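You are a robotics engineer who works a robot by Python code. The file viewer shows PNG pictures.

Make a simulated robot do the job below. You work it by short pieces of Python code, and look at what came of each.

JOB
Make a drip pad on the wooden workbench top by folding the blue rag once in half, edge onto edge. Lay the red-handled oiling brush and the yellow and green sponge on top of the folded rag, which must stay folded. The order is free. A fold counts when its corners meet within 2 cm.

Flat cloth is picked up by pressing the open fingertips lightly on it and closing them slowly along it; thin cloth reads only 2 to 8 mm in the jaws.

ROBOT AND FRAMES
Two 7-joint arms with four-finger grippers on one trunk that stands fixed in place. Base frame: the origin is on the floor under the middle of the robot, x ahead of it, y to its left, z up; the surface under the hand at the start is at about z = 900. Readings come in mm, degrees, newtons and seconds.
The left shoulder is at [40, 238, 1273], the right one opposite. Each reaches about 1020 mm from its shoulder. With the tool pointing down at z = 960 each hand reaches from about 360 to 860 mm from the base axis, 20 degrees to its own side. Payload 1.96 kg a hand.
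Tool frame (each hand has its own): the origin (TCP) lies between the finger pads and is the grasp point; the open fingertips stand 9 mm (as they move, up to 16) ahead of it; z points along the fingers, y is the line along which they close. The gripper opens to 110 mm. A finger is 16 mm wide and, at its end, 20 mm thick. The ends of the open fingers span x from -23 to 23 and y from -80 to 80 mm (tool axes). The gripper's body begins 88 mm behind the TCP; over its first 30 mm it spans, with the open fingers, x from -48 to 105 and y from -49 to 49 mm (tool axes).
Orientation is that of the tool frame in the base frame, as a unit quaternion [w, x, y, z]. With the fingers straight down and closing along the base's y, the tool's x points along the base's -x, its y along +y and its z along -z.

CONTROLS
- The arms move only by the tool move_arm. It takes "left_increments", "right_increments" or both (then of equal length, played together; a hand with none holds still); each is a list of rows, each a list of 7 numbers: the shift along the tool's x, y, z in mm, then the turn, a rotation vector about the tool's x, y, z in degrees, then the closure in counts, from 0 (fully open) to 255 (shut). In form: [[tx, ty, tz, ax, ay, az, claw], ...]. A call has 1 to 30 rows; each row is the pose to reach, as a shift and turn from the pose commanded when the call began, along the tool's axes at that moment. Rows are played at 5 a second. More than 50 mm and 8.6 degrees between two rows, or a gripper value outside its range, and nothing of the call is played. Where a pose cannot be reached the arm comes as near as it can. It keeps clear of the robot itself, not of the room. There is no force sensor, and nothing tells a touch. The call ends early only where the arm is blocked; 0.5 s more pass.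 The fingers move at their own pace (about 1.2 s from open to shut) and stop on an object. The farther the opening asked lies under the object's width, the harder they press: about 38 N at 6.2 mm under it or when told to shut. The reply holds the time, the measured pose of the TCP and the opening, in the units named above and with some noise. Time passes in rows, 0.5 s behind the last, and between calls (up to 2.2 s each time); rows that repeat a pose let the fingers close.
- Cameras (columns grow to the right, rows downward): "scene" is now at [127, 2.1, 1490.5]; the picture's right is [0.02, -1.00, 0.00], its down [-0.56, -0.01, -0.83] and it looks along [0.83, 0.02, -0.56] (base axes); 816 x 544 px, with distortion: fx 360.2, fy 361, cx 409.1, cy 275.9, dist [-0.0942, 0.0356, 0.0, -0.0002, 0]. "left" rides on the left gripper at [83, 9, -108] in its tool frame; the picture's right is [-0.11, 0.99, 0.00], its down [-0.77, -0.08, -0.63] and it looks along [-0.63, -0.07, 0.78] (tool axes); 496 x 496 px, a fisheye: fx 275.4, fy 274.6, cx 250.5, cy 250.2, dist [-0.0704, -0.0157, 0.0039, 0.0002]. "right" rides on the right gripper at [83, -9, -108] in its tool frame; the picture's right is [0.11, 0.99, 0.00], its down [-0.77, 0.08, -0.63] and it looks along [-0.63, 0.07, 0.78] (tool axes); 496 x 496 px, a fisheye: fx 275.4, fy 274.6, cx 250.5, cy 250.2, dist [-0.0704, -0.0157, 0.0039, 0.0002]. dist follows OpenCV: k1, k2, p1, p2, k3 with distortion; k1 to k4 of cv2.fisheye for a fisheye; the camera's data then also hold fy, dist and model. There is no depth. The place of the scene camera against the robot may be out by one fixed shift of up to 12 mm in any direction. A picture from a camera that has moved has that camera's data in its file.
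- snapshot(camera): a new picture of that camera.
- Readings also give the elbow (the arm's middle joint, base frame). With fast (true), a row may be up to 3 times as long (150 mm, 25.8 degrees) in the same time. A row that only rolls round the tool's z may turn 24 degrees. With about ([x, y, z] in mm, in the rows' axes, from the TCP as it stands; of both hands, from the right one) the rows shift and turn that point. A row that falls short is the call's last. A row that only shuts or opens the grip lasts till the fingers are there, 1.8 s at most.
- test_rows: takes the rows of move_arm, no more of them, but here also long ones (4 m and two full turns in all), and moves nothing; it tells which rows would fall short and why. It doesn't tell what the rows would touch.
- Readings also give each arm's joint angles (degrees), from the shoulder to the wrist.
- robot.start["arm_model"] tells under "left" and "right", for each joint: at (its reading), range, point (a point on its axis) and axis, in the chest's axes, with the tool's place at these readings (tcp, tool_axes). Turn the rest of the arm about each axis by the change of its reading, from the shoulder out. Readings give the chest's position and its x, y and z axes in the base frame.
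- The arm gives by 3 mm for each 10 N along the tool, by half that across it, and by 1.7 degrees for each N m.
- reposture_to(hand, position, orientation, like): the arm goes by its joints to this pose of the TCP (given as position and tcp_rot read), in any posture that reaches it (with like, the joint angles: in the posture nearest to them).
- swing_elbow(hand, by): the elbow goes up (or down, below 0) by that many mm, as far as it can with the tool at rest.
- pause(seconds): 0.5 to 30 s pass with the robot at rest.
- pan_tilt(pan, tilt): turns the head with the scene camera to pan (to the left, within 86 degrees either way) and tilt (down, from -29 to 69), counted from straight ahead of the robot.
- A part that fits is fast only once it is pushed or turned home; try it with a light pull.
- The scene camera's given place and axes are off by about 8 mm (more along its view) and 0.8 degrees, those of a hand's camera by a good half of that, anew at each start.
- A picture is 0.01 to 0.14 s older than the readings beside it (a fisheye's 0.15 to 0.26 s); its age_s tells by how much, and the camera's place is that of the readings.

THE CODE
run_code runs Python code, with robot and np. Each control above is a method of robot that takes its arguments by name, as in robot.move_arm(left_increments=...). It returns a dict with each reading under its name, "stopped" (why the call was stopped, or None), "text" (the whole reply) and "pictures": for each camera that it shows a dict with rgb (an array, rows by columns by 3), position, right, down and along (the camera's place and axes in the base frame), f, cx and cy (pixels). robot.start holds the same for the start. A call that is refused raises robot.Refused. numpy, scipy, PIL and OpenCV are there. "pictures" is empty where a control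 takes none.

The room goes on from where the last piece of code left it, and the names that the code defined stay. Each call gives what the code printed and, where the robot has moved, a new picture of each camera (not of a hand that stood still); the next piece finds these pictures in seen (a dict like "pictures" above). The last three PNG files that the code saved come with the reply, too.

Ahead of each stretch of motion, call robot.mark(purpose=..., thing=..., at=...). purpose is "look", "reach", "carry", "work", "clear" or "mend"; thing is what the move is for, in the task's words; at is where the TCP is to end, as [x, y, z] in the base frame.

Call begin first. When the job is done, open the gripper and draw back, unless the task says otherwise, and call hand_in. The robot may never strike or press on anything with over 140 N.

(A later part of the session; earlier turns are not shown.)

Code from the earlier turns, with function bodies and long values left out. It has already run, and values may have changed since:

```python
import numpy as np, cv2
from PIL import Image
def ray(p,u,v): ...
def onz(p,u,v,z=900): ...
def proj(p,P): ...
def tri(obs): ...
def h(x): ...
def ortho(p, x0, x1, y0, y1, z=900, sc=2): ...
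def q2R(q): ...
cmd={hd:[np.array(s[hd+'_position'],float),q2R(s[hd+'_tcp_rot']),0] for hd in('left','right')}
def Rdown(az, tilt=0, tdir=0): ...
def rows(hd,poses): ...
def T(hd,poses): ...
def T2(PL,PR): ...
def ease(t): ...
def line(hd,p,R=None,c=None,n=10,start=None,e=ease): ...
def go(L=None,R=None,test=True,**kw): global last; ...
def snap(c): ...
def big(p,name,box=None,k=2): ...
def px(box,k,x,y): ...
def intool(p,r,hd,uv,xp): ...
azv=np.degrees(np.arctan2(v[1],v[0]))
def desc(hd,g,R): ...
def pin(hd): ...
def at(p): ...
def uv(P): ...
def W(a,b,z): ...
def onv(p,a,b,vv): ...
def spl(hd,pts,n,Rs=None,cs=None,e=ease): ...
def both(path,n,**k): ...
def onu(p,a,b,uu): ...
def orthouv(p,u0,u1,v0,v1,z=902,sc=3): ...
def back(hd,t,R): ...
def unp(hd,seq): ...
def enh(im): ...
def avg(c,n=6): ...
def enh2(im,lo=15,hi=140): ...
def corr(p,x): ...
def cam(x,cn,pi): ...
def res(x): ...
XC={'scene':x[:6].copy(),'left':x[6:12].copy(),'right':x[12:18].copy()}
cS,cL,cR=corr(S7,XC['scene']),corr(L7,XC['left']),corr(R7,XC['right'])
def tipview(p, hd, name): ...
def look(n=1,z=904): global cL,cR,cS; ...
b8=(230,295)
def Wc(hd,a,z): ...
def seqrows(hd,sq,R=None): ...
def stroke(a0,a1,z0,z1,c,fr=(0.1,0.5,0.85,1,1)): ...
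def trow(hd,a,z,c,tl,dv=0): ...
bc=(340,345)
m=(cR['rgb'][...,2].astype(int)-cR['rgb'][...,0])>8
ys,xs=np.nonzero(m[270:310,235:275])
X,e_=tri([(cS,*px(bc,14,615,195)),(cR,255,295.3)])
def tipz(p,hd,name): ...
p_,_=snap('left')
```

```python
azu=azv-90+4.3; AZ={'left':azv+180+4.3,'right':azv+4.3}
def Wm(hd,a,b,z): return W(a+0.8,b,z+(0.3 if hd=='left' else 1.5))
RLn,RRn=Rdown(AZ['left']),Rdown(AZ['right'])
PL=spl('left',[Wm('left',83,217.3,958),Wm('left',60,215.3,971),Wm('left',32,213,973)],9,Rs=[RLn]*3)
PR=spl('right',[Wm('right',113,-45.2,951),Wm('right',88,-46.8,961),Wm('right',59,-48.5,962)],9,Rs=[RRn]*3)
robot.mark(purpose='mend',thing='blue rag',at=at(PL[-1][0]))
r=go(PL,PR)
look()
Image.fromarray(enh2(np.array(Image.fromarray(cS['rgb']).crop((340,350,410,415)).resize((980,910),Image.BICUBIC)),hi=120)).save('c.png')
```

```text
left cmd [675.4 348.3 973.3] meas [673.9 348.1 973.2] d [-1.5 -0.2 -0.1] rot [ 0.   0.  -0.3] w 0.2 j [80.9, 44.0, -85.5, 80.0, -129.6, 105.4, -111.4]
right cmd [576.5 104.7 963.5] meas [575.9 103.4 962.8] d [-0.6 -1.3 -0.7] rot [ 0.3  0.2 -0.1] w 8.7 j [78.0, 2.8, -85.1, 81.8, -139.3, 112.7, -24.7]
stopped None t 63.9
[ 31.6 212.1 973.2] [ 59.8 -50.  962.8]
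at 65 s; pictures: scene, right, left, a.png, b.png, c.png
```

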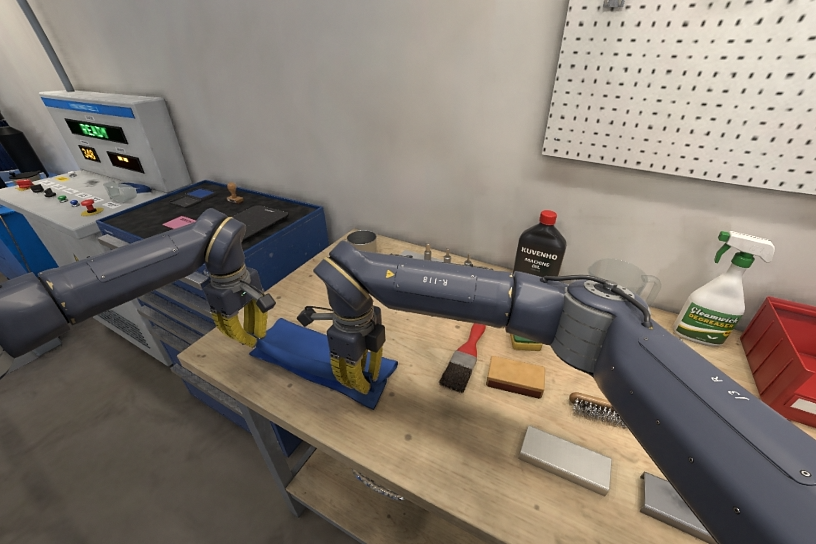

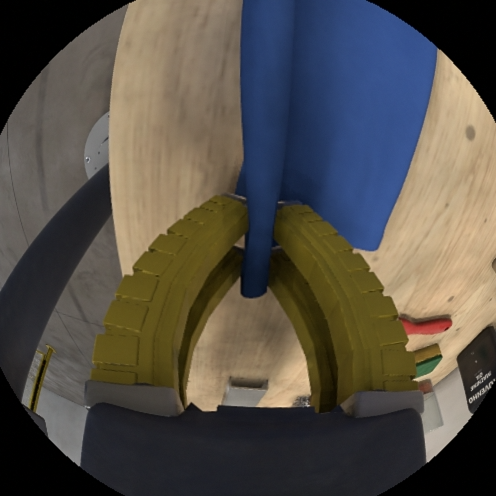

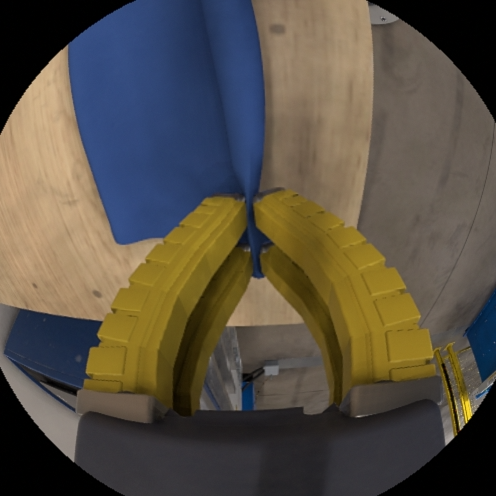

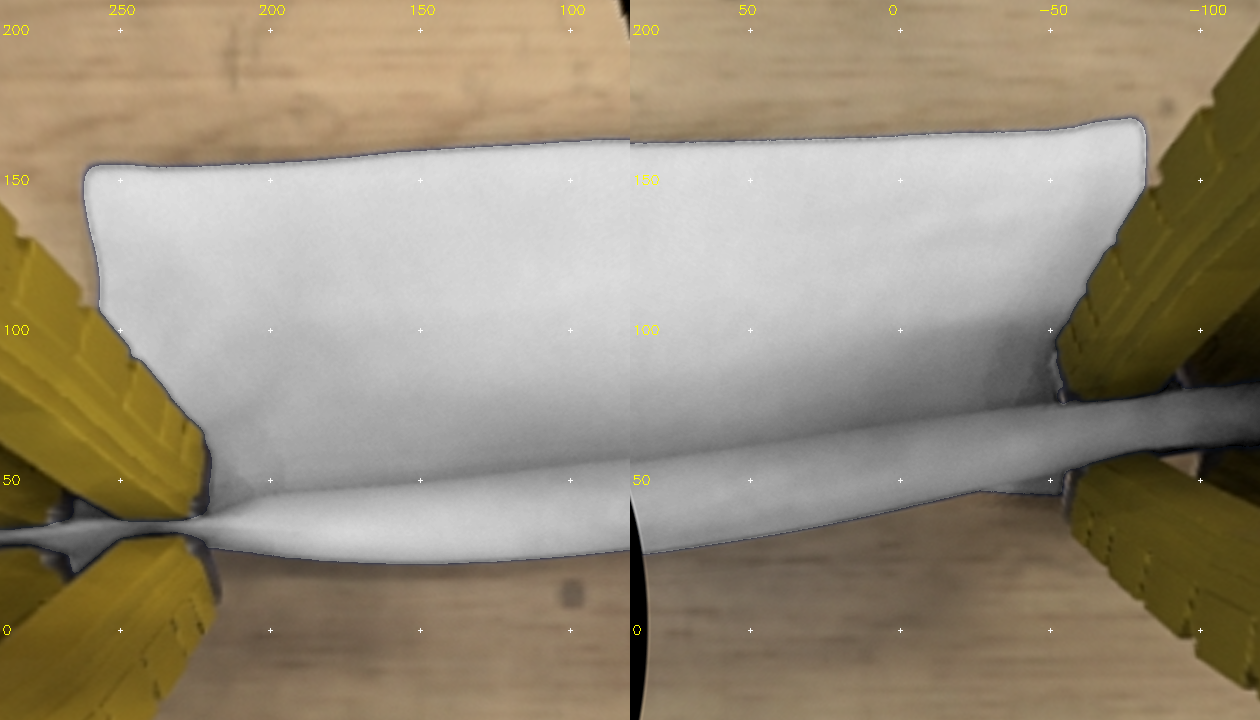

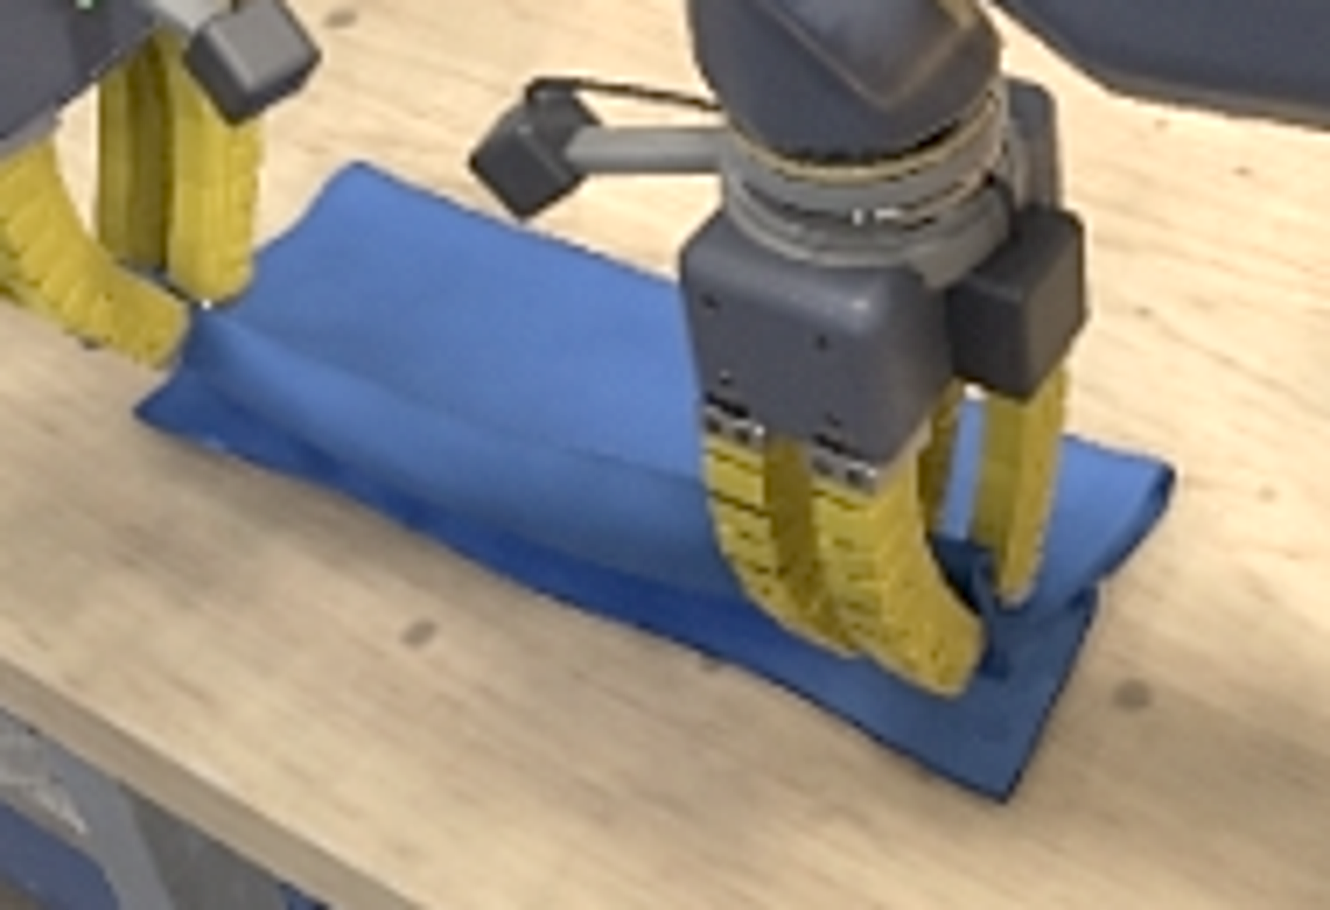

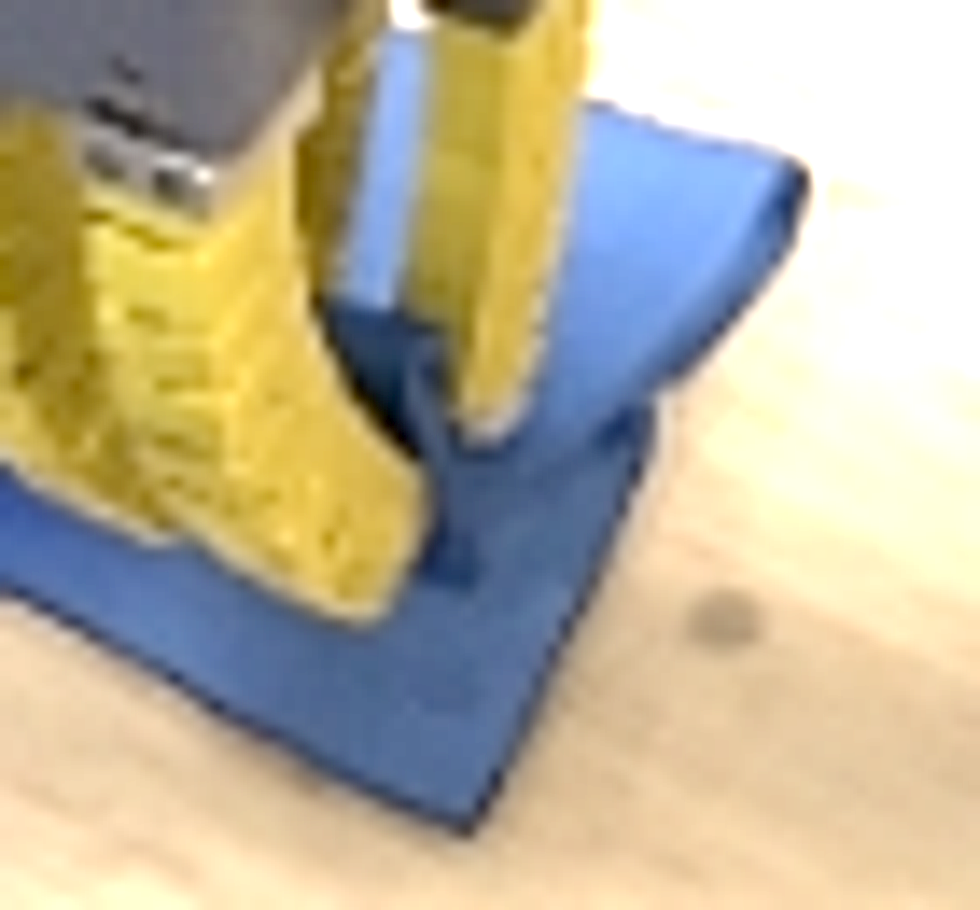

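```python
for x_,y_ in((185,378),(250,428),(330,482),(420,528),(520,568),(620,598),(700,612)):
    print((x_,y_),[onu(cS,*px(b8,7,x_,y_),uu) for uu in(25,35,45,55)])
bc2=(340,350)
print('R flap corner',[onu(cS,*px(bc2,14,475,590),uu) for uu in(52,57,62,67)])
for nm,x_,y_ in(('corner',470,832),('e',570,640),('e',655,430),('notch',660,395),('e',730,325),('fold',803,215)):
    print(nm,uv(onz(cS,*px(bc2,14,x_,y_),900.5)))
print('C',uv(onz(cS,*px(b8,7,135,412),901.5)))
for z in(910,920,930,940,950): print(z,(proj(cS,W(28,240,z))[0]-np.array(b8)+0.5)*7,(proj(cS,W(28,190,z))[0]-np.array(b8)+0.5)*7)
im=np.array(Image.fromarray(cS['rgb']).crop((235,315,345,400)).resize((1320,1020),Image.BICUBIC))
b=im[...,2].astype(float); g=(np.clip((b-35)/(125-35),0,1)*255).astype(np.uint8); m=(im[...,2].astype(int)-im[...,0])>12; im[m]=np.stack([g,g,g],-1)[m]
Image.fromarray(im).save('a.png')
Image.fromarray(enh2(np.array(Image.fromarray(cL['rgb']).crop((170,100,330,310)).resize((800,1050),Image.BICUBIC)),hi=170)).save('b.png')
```

```text
(185, 378) [array([ 25. , 195.3, 945.5]), array([ 35. , 212.8, 927.6]), array([ 45. , 230.2, 909.8]), array([ 55. , 247.7, 892. ])]
(250, 428) [array([ 25. , 170.4, 937. ]), array([ 35. , 187.1, 918.9]), array([ 45. , 203.7, 900.8]), array([ 55. , 220.4, 882.7])]
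(330, 482) [array([ 25. , 139.2, 930.5]), array([ 35. , 154.8, 912.2]), array([ 45. , 170.5, 893.9]), array([ 55. , 186.1, 875.6])]
(420, 528) [array([ 25. , 103.1, 930.8]), array([ 35. , 117.6, 912.5]), array([ 45. , 132.1, 894.2]), array([ 55. , 146.5, 875.9])]
(520, 568) [array([ 25. ,  63.6, 936.5]), array([ 35. ,  76.8, 918.4]), array([ 45. ,  90. , 900.3]), array([ 55. , 103.1, 882.2])]
(620, 598) [array([ 25. ,  25.4, 946.5]), array([ 35. ,  37.3, 928.7]), array([ 45. ,  49.2, 910.9]), array([ 55. ,  61.1, 893.2])]
(700, 612) [array([ 25. ,  -4.3, 958.5]), array([ 35. ,   6.7, 941.1]), array([ 45. ,  17.6, 923.8]), array([ 55. ,  28.6, 906.4])]
R flap corner [array([ 52. , -82.6, 948.9]), array([ 57. , -78.7, 940.8]), array([ 62. , -74.9, 932.6]), array([ 67. , -71. , 924.5])]
corner [ 47.7 -80.9 900.5]
e [ 81.  -76.  900.5]
e [118.4 -67.2 900.5]
notch [124.3 -64.5 900.5]
e [140.6 -66.8 900.5]
fold [164.4 -65.6 900.5]
C [ 31.  241.1 901.5]
910 [123.6 400.9] [233.9 459.5]
920 [115.1 378.6] [226.  437.1]
930 [106.6 356. ] [218.  414.3]
940 [ 97.9 333. ] [209.8 391.1]
950 [ 89.1 309.7] [201.6 367.6]
at 65 s; pictures: a.png, b.png
```

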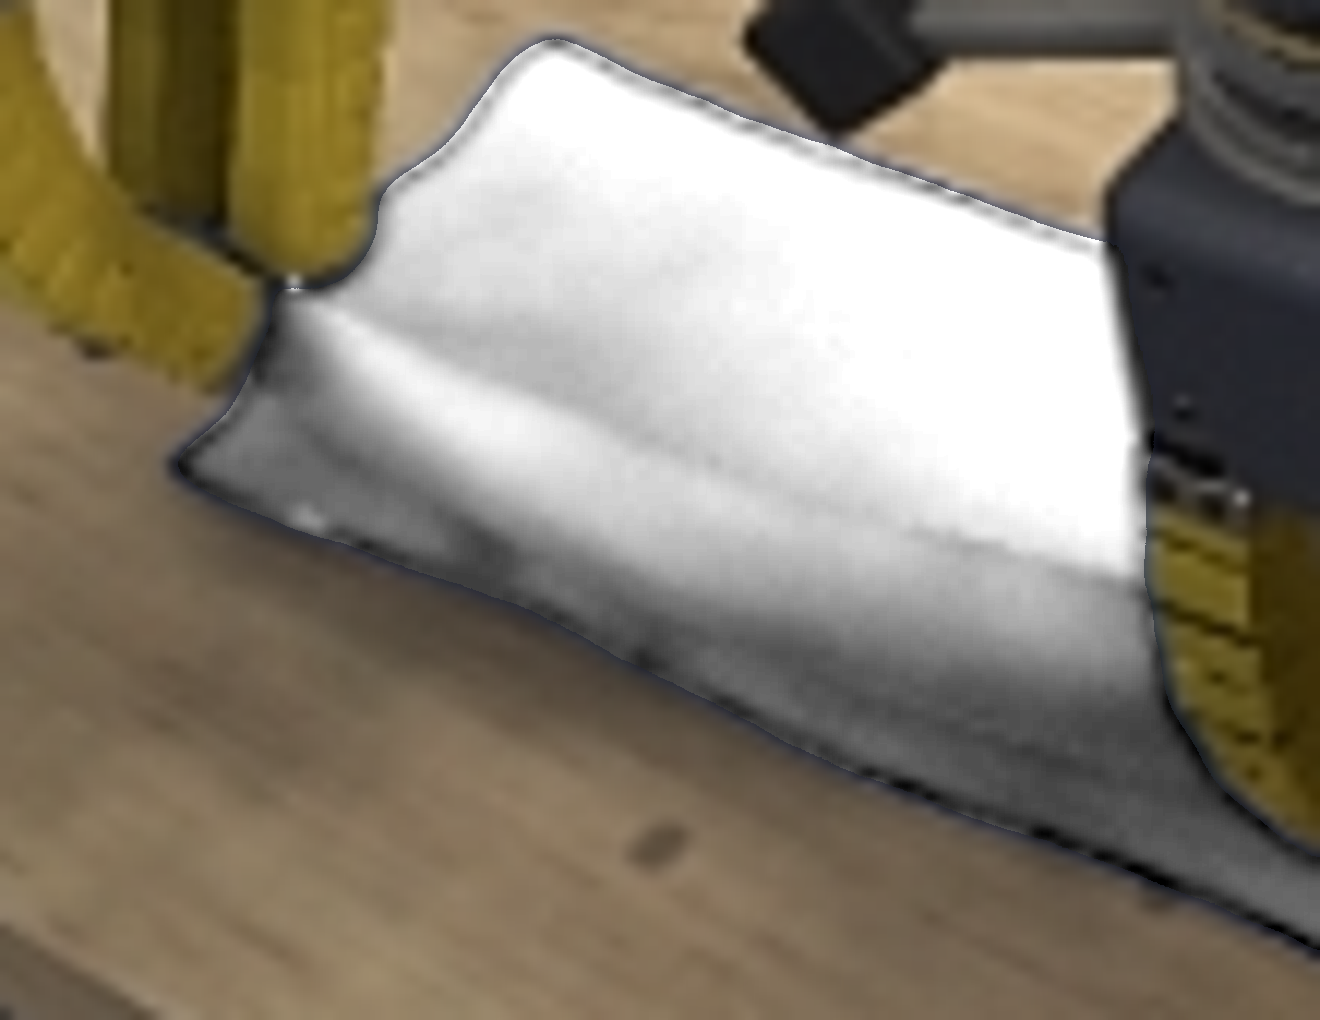

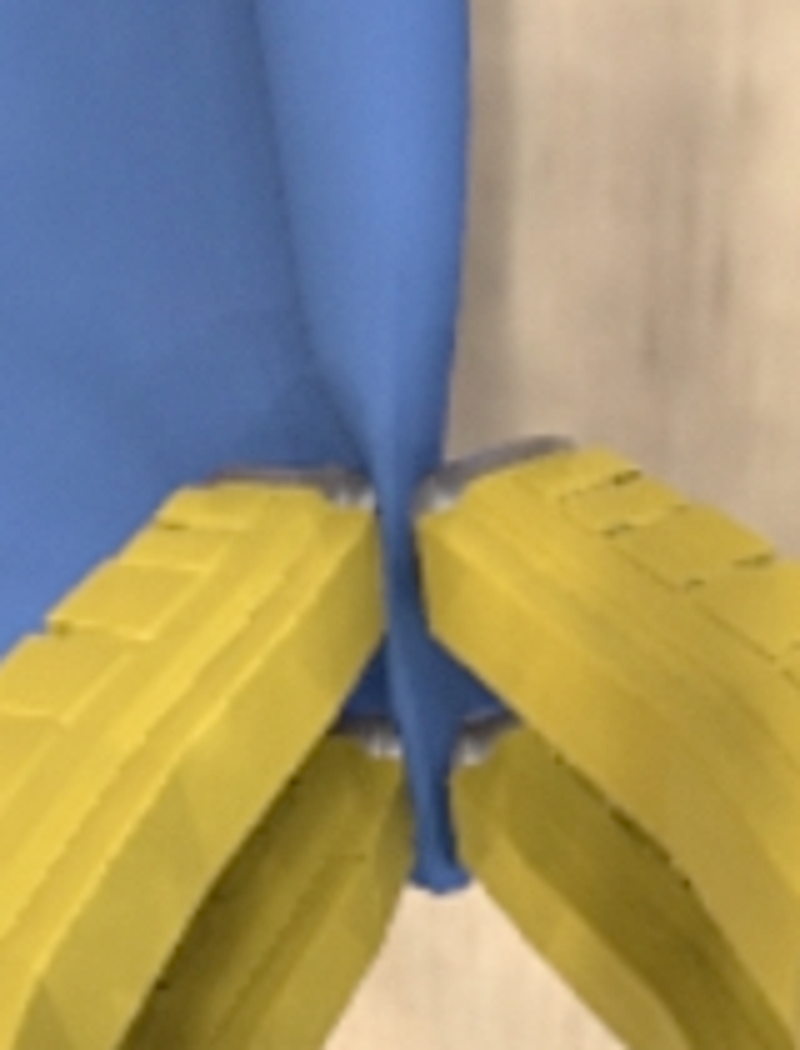

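```python
def Wm(hd,a,z):
    b={'left':213.2+(a-32)*0.075,'right':-48+(a-59)*0.075}[hd]
    return W(a+(0.5 if hd=='left' else -0.3),b,z+(0.2 if hd=='left' else 0.7))
sl_=[(29,970),(24,964),(20,957),(19.5,951),(23,946),(28,941),(35,936),(43,931),(50,927),(55,924),(58,922)]
sr_=[(55,960),(46,954),(39,947),(36,941),(38,936),(43,931.5),(49,928),(55,925.5),(60,923.7),(63,922.5),(64.5,922)]
PL=[(Wm('left',a,z),RLn,255) for a,z in sl_]; PR=[(Wm('right',a,z),RRn,255) for a,z in sr_]
robot.mark(purpose='mend',thing='blue rag',at=at(PL[-1][0]))
r=go(PL,PR)
look()
Image.fromarray(enh2(np.array(Image.fromarray(cS['rgb']).crop((340,350,410,415)).resize((980,910),Image.BICUBIC)),hi=120)).save('c.png')
```

```text
left cmd [699.1 338.1 922.2] meas [697.4 338.7 924.3] d [-1.7  0.6  2.1] rot [ 0.1  0.1 -0.3] w 0.2 j [77.2, 39.5, -85.7, 72.1, -129.4, 100.4, -112.3]
right cmd [580.9 103.5 922.7] meas [579.  102.3 923.6] d [-1.9 -1.2  0.9] rot [ 0.2  0.3 -0.1] w 8.7 j [74.6, 2.5, -86.0, 79.5, -140.9, 109.7, -25.1]
stopped None t 67.4
[ 56.7 214.8 924.3] [ 63.1 -49.5 923.6]
at 68 s; pictures: scene, right, left, a.png, b.png, c.png
```

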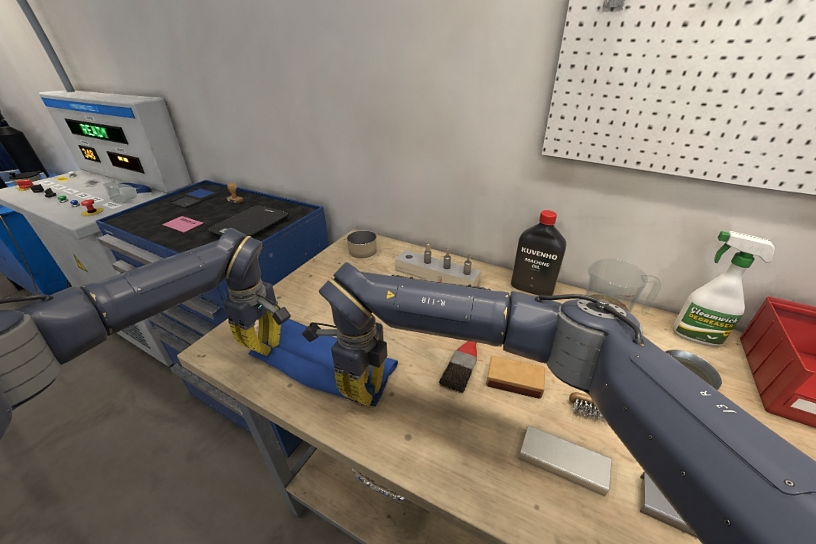

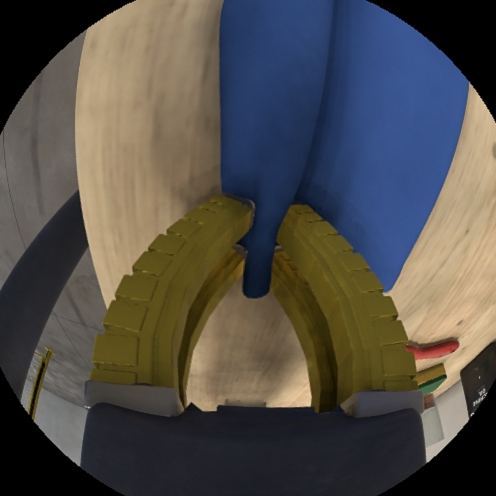

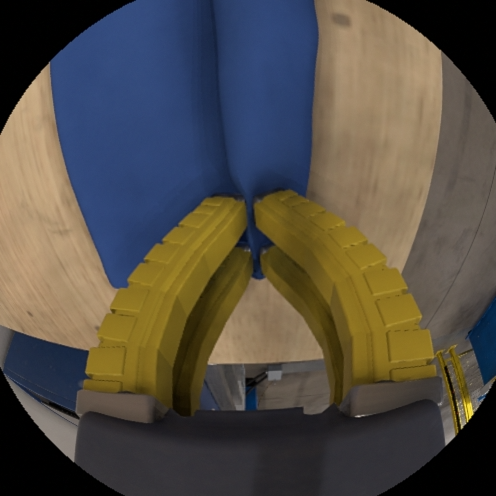

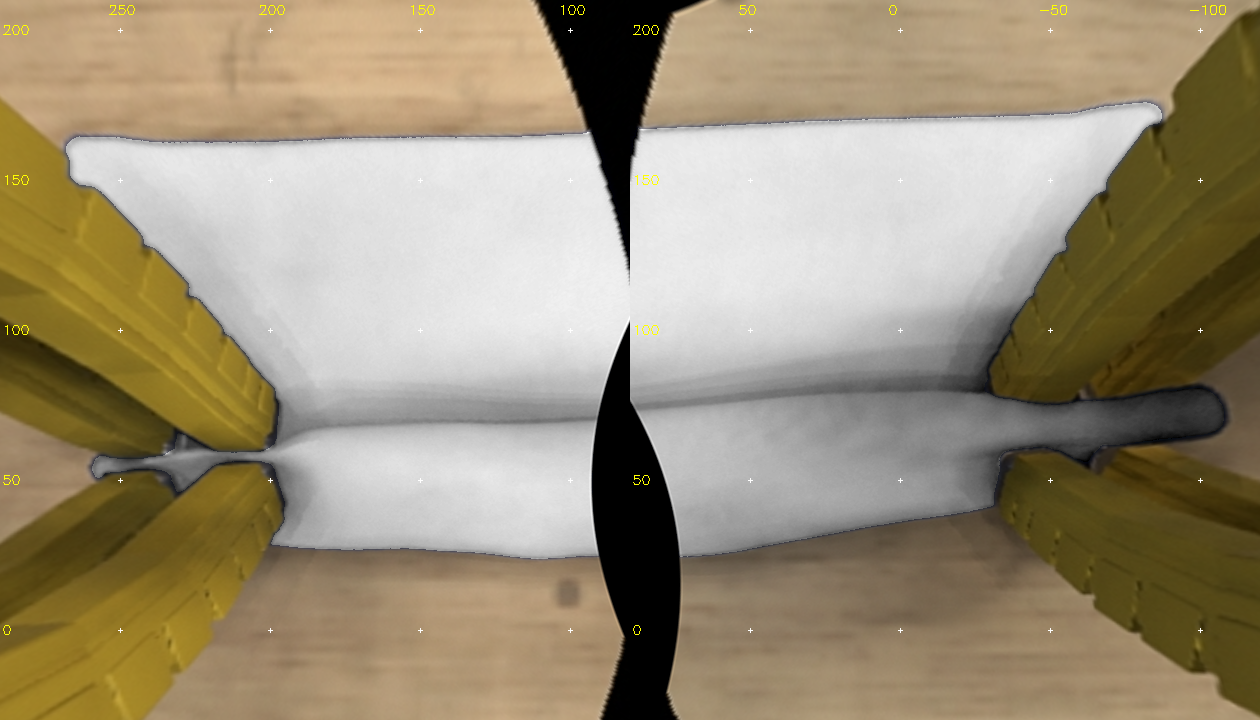

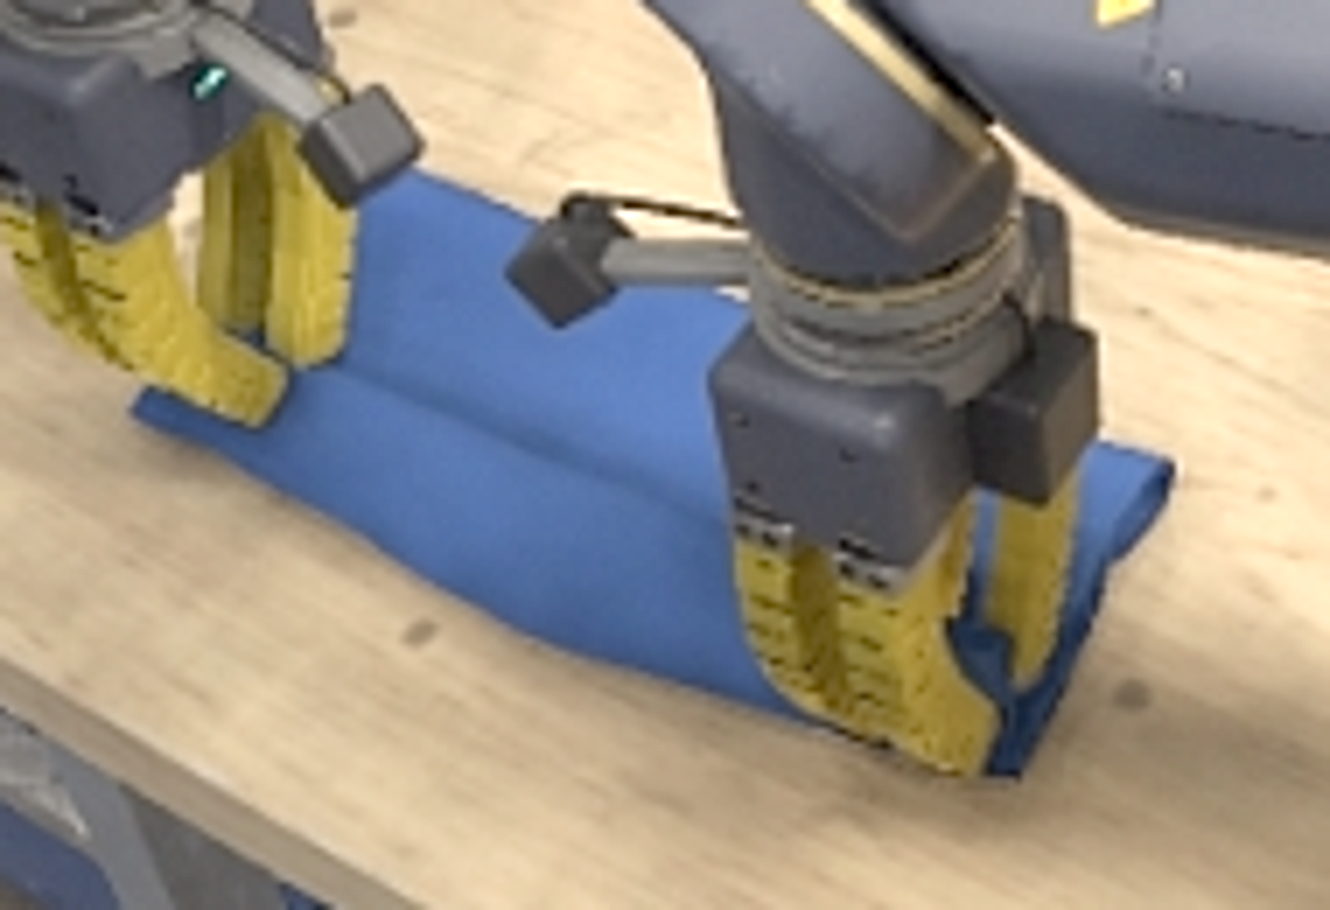

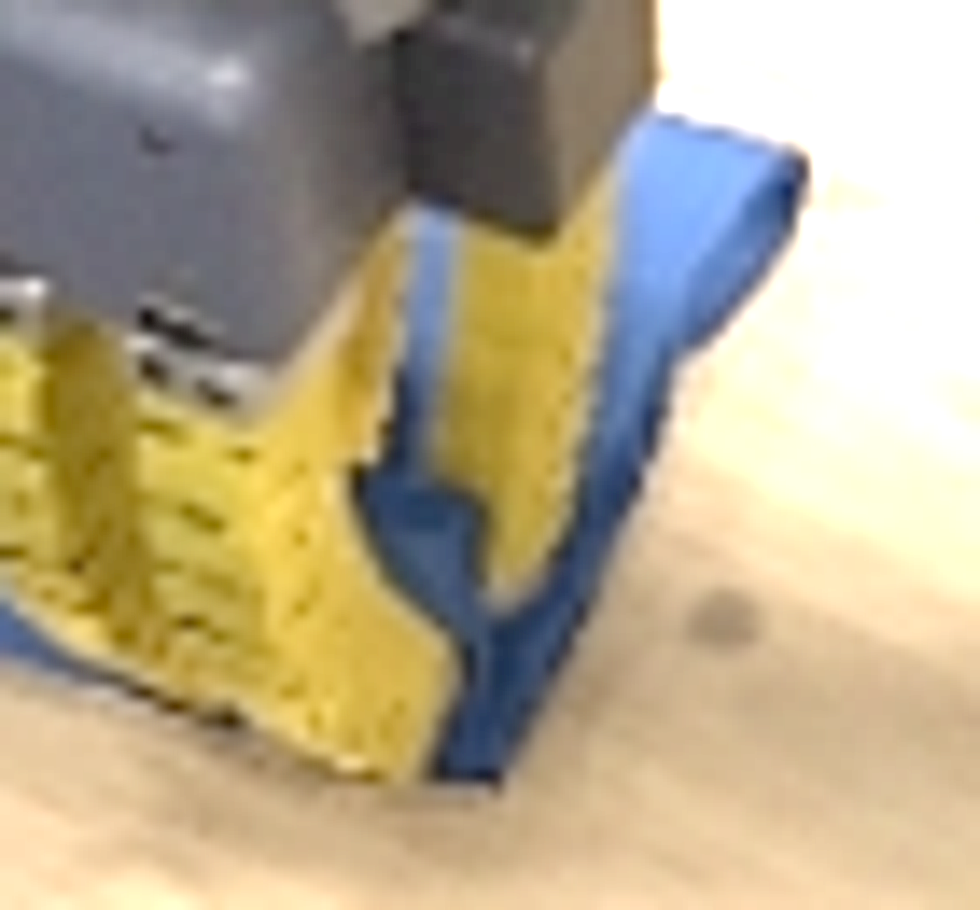

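```python
def trow(hd,a,z,c,tl): return (Wm(hd,a,z),Rdown(AZ[hd],tl,azu),c)
unL,unR=48,52
fr=(0.15,0.55,0.9,1)
PL=[trow('left',56.5,923,255,5),trow('left',55,923.4,255,10)]+[trow('left',a,z,c,10) for a,z,c in stroke(55,unL+22,923.4,927.6,181,fr)+stroke(unL+22,unL+37.7,927.6,930.4,116,fr)]
PR=[trow('right',63.5,923.3,255,5),trow('right',62.5,924.3,255,10)]+[trow('right',a,z,c,10) for a,z,c in stroke(62.5,unR+22,924.3,927.6,181,fr)+stroke(unR+22,unR+45.2,927.6,930.7,88,(0.1,0.45,0.8,1))]
robot.mark(purpose='mend',thing='blue rag',at=at(PL[-1][0]))
r=go(PL,PR)
look()
Image.fromarray(enh2(np.array(Image.fromarray(cS['rgb']).crop((340,350,410,415)).resize((980,910),Image.BICUBIC)),hi=120)).save('c.png')
```

```text
left cmd [724.6 327.  930.6] meas [722.4 326.8 930.2] d [-2.2 -0.2 -0.4] rot [-0.   0.2  0.2] w 60.9 j [73.7, 40.9, -79.0, 75.0, -130.9, 92.3, -107.7]
right cmd [610.9  90.3 931.4] meas [610.2  90.1 931. ] d [-0.7 -0.2 -0.4] rot [ 0.1  0.1 -0.3] w 72.4 j [79.6, 2.3, -93.1, 80.4, -142.5, 105.4, -19.9]
stopped None t 70.5
[ 84.4 216.1 930.2] [ 96.4 -45.6 931. ]
at 70 s; pictures: scene, right, left, a.png, b.png, c.png
```

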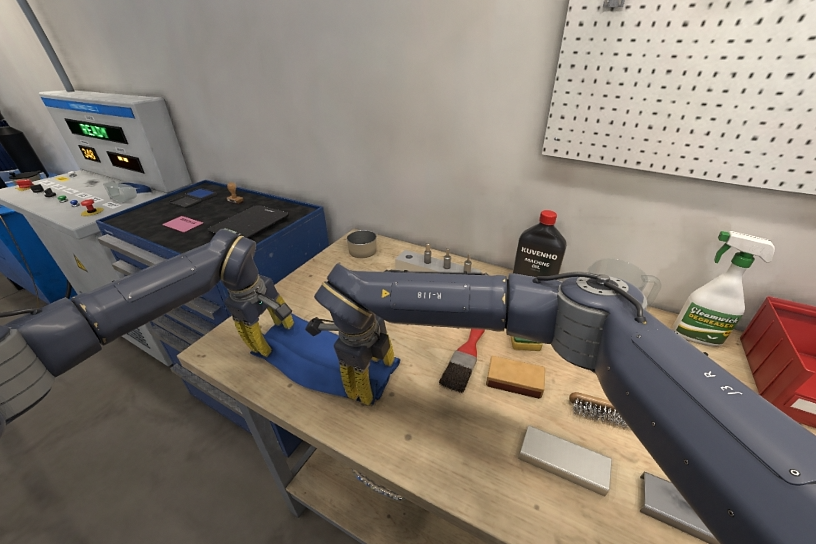

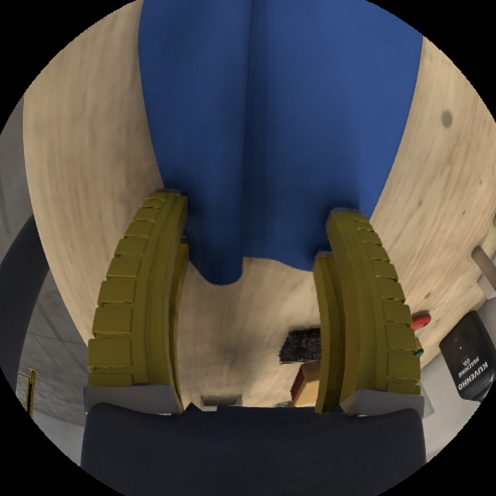

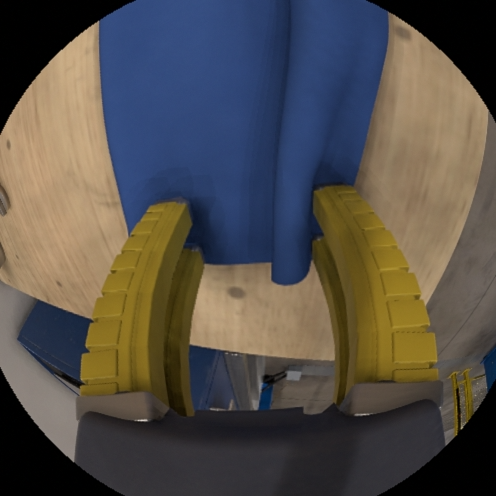

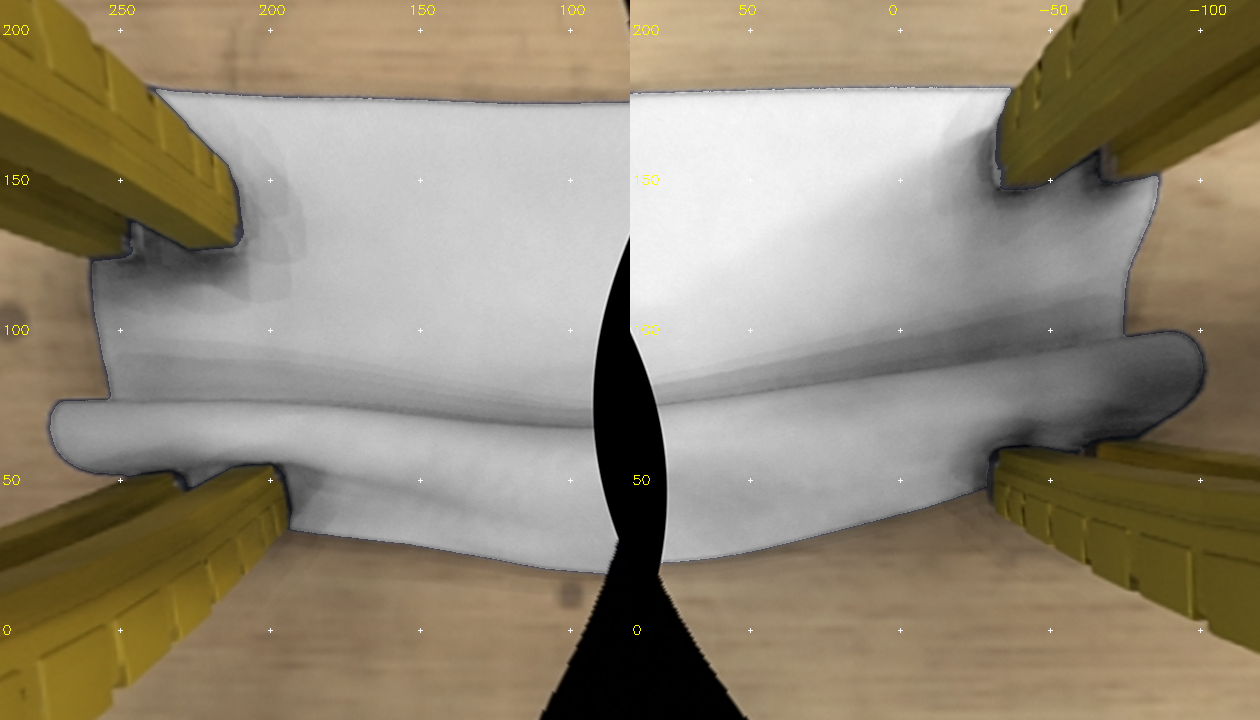

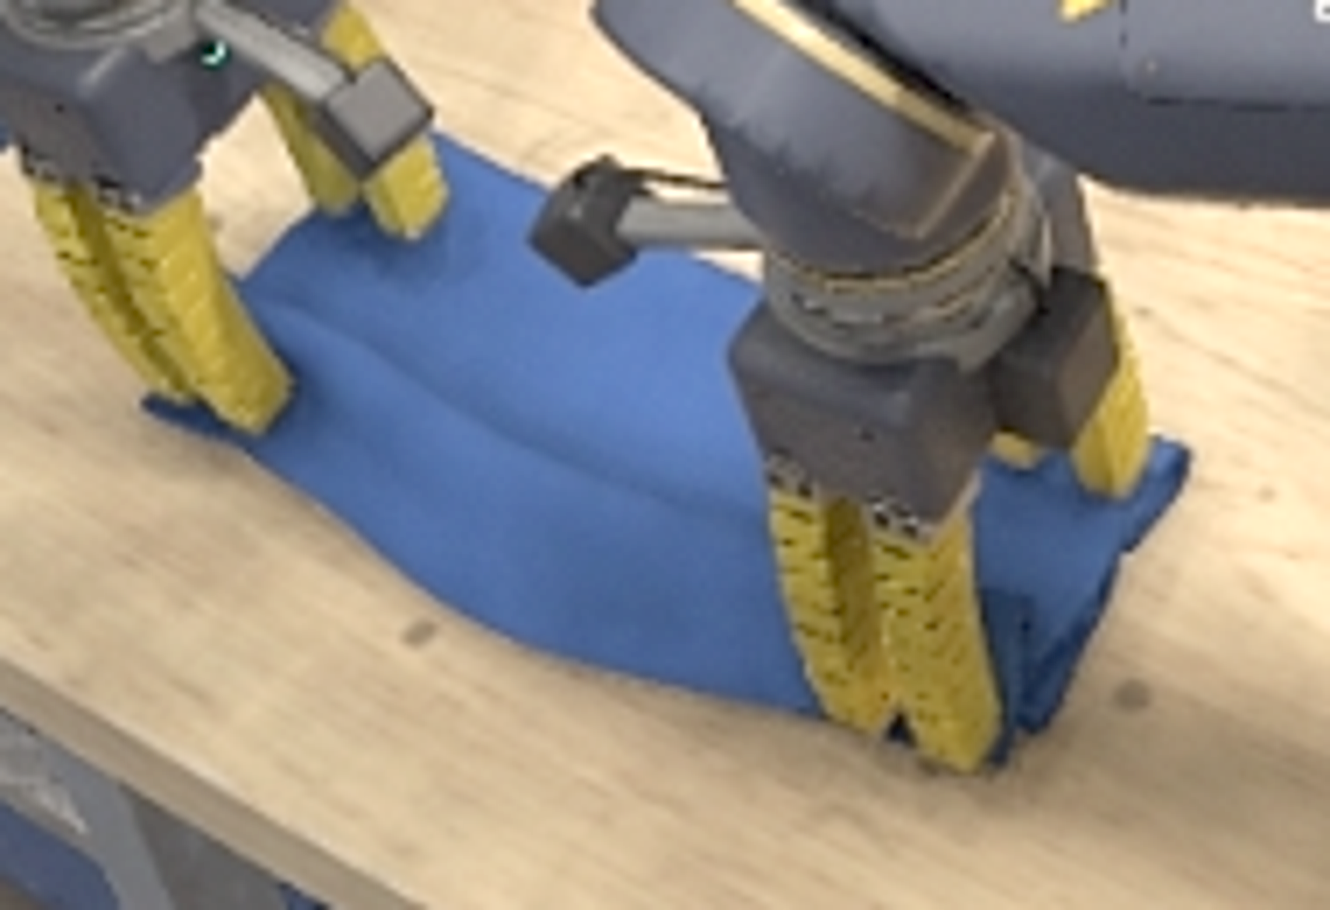

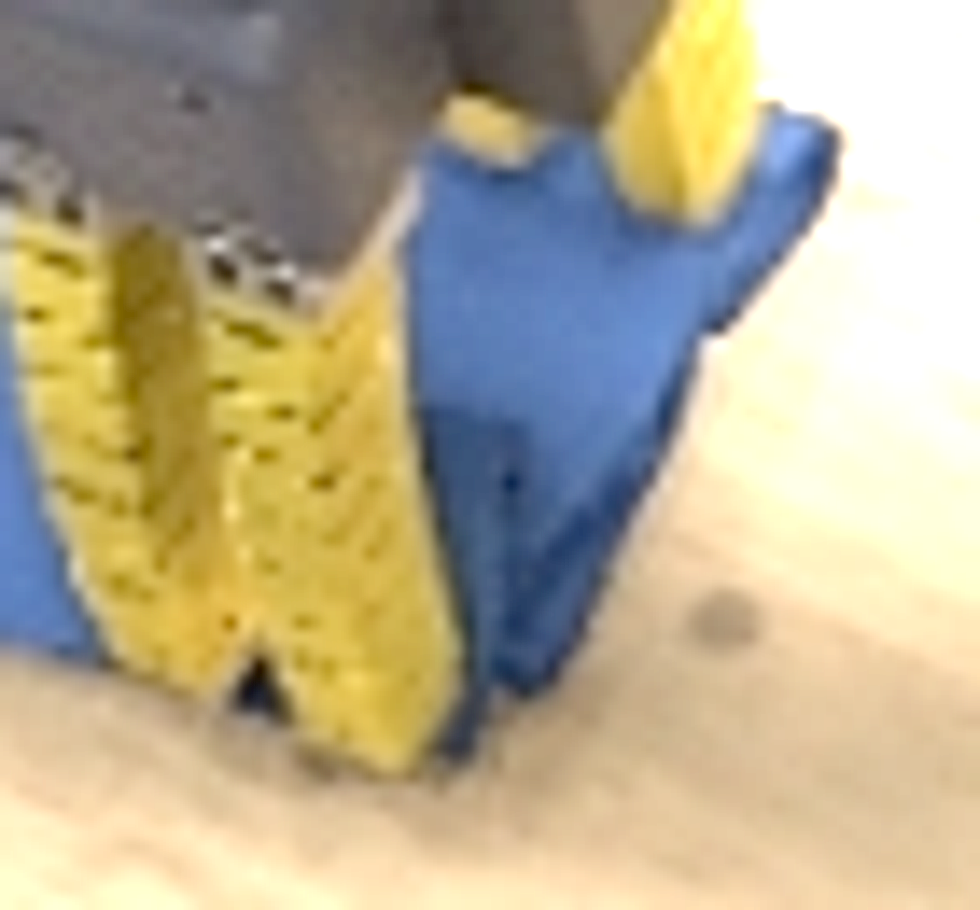

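```python
for nm,x_,y_,z_ in(('low corner',540,697,901),('low edge',500,690,901),('flap corner',462,762,905),('flap corner',462,762,901),('flap between fingers',270,720,905),('notch',712,338,901),('fold',835,170,902)):
    print(nm,uv(onz(cS,*px(bc2,14,x_,y_),z_)))
print('crest',[onv(cS,*px(bc2,14,700,350),vv) for vv in(-68,-72,-76)])
print('left corner',uv(onz(cS,*px(b8,7,142,404),902)))
S_=corr(avg('scene',3),XC['scene'])
Image.fromarray(enh2(np.array(Image.fromarray(S_['rgb']).crop((355,372,397,412)).resize((1050,1000),Image.BICUBIC)),hi=110)).save('c.png')
Image.fromarray(enh2(np.array(Image.fromarray(S_['rgb']).crop((242,332,292,372)).resize((1250,1000),Image.BICUBIC)),hi=140)).save('b.png')
```

```text
low corner [ 70.5 -77.7 901. ]
low edge [ 68.8 -72.2 901. ]
flap corner [ 54.  -75.8 905. ]
flap corner [ 56.3 -74.  901. ]
flap between fingers [ 47.  -48.9 905. ]
notch [136.8 -65.9 901. ]
fold [173.5 -66.1 902. ]
crest [array([130.3, -68. , 906.3]), array([124.2, -72. , 914.9]), array([118.2, -76. , 923.5])]
left corner [ 34.3 241.3 902. ]
at 70 s; pictures: c.png, b.png
```

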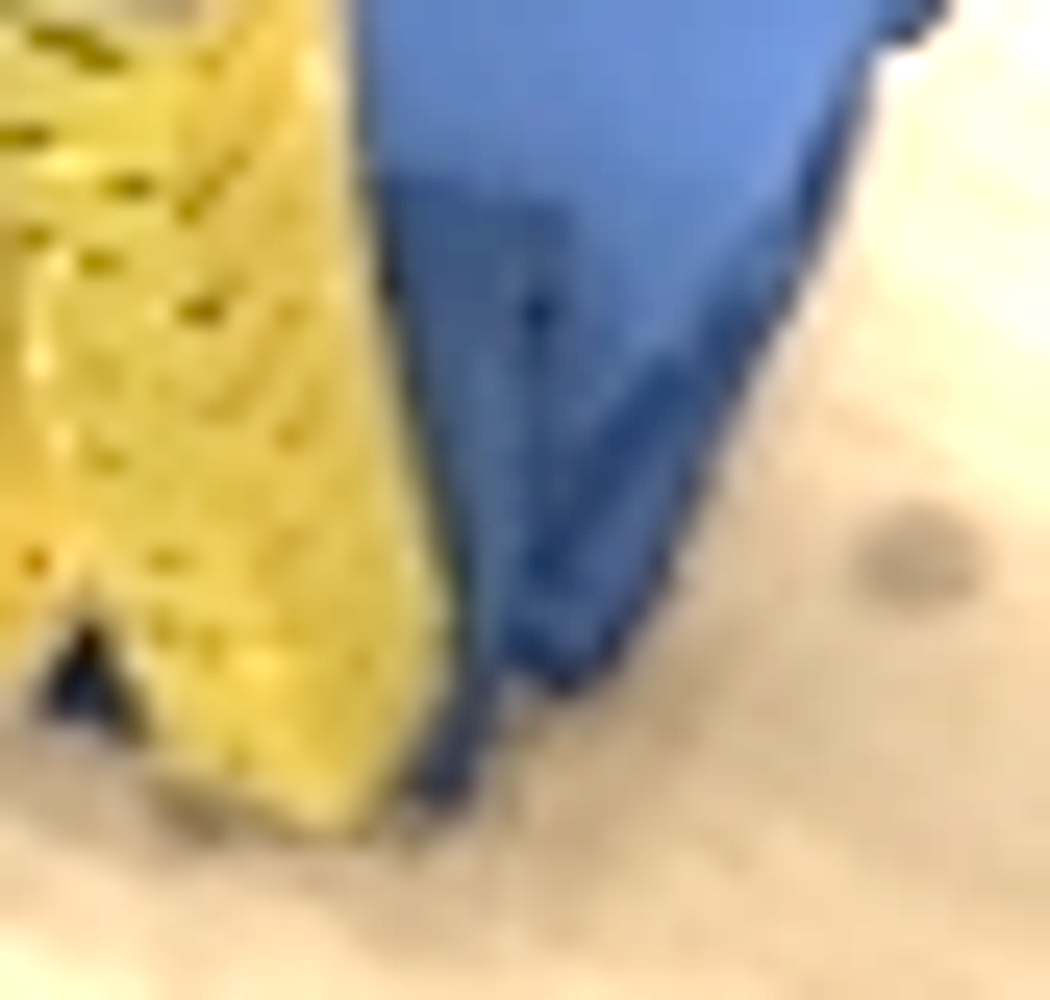

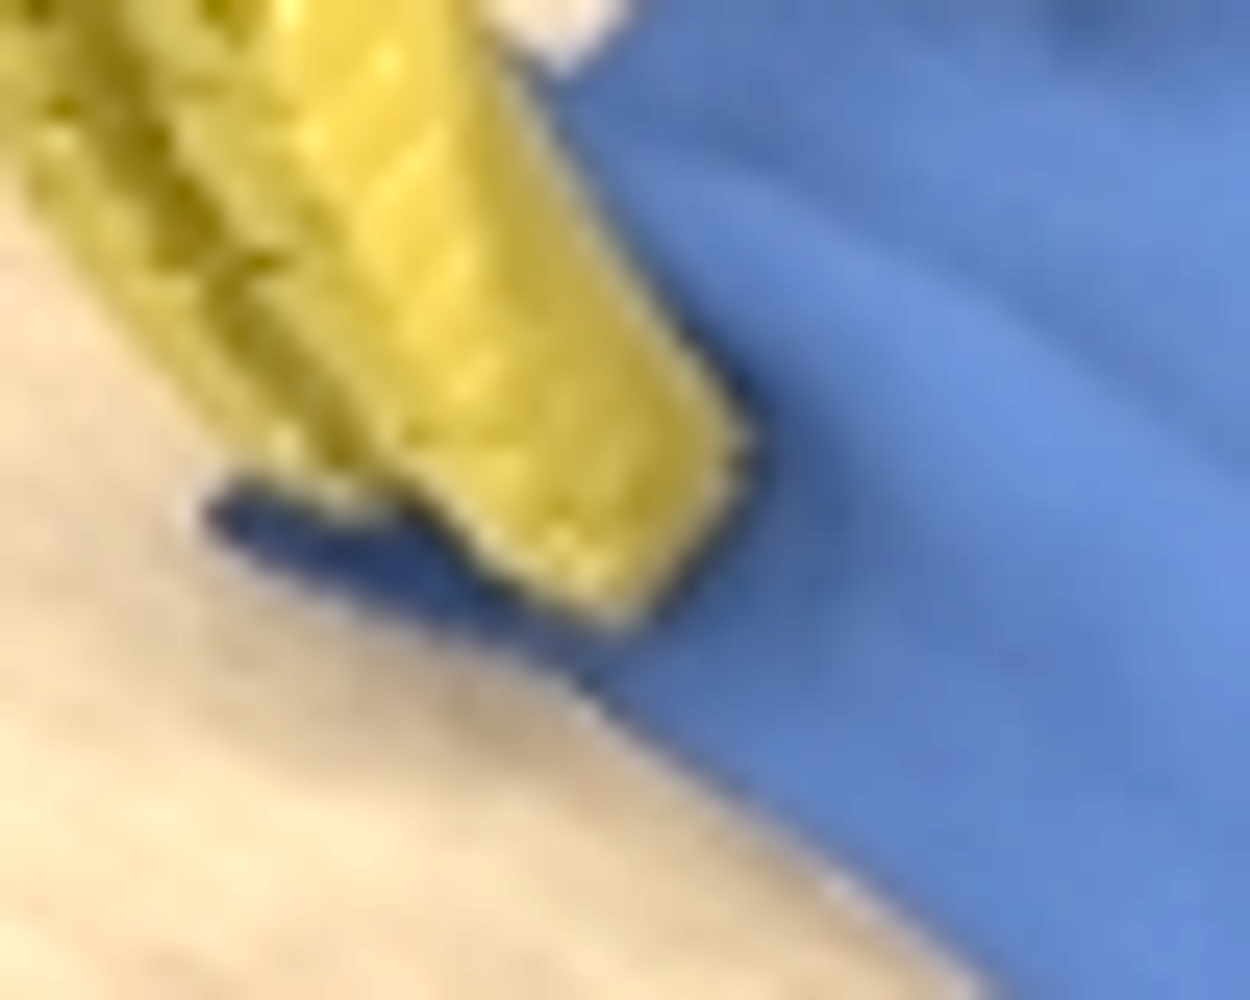

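```python
PR=[trow('right',a,z,88,t) for a,z,t in((99,927,7.5),(102,922,4.5),(103.5,918,2.2),(103.7,915.5,1.8),(103.7,915.5,1.8))]+[trow('right',a,z,c,1.8) for a,z,c in stroke(103.7,115.3,915.5,913.5,46,(0.15,0.55,0.9,1))]
robot.mark(purpose='mend',thing='blue rag',at=at(PR[-1][0]))
r=go(None,PR)
look()
Image.fromarray(enh2(np.array(Image.fromarray(cS['rgb']).crop((345,345,415,410)).resize((980,910),Image.BICUBIC)),hi=120)).save('c.png')
```

```text
right cmd [627.5  83.  914.2] meas [627.3  82.2 916.3] d [-0.2 -0.8  2.1] rot [ 0.1  0.3 -0.1] w 104.5 j [77.6, 2.6, -90.2, 71.8, -135.3, 103.2, -28.7]
stopped None t 73.2
[ 84.7 216.5 930.4] [115.2 -44.6 916.3]
at 73 s; pictures: scene, right, a.png, b.png, c.png
```

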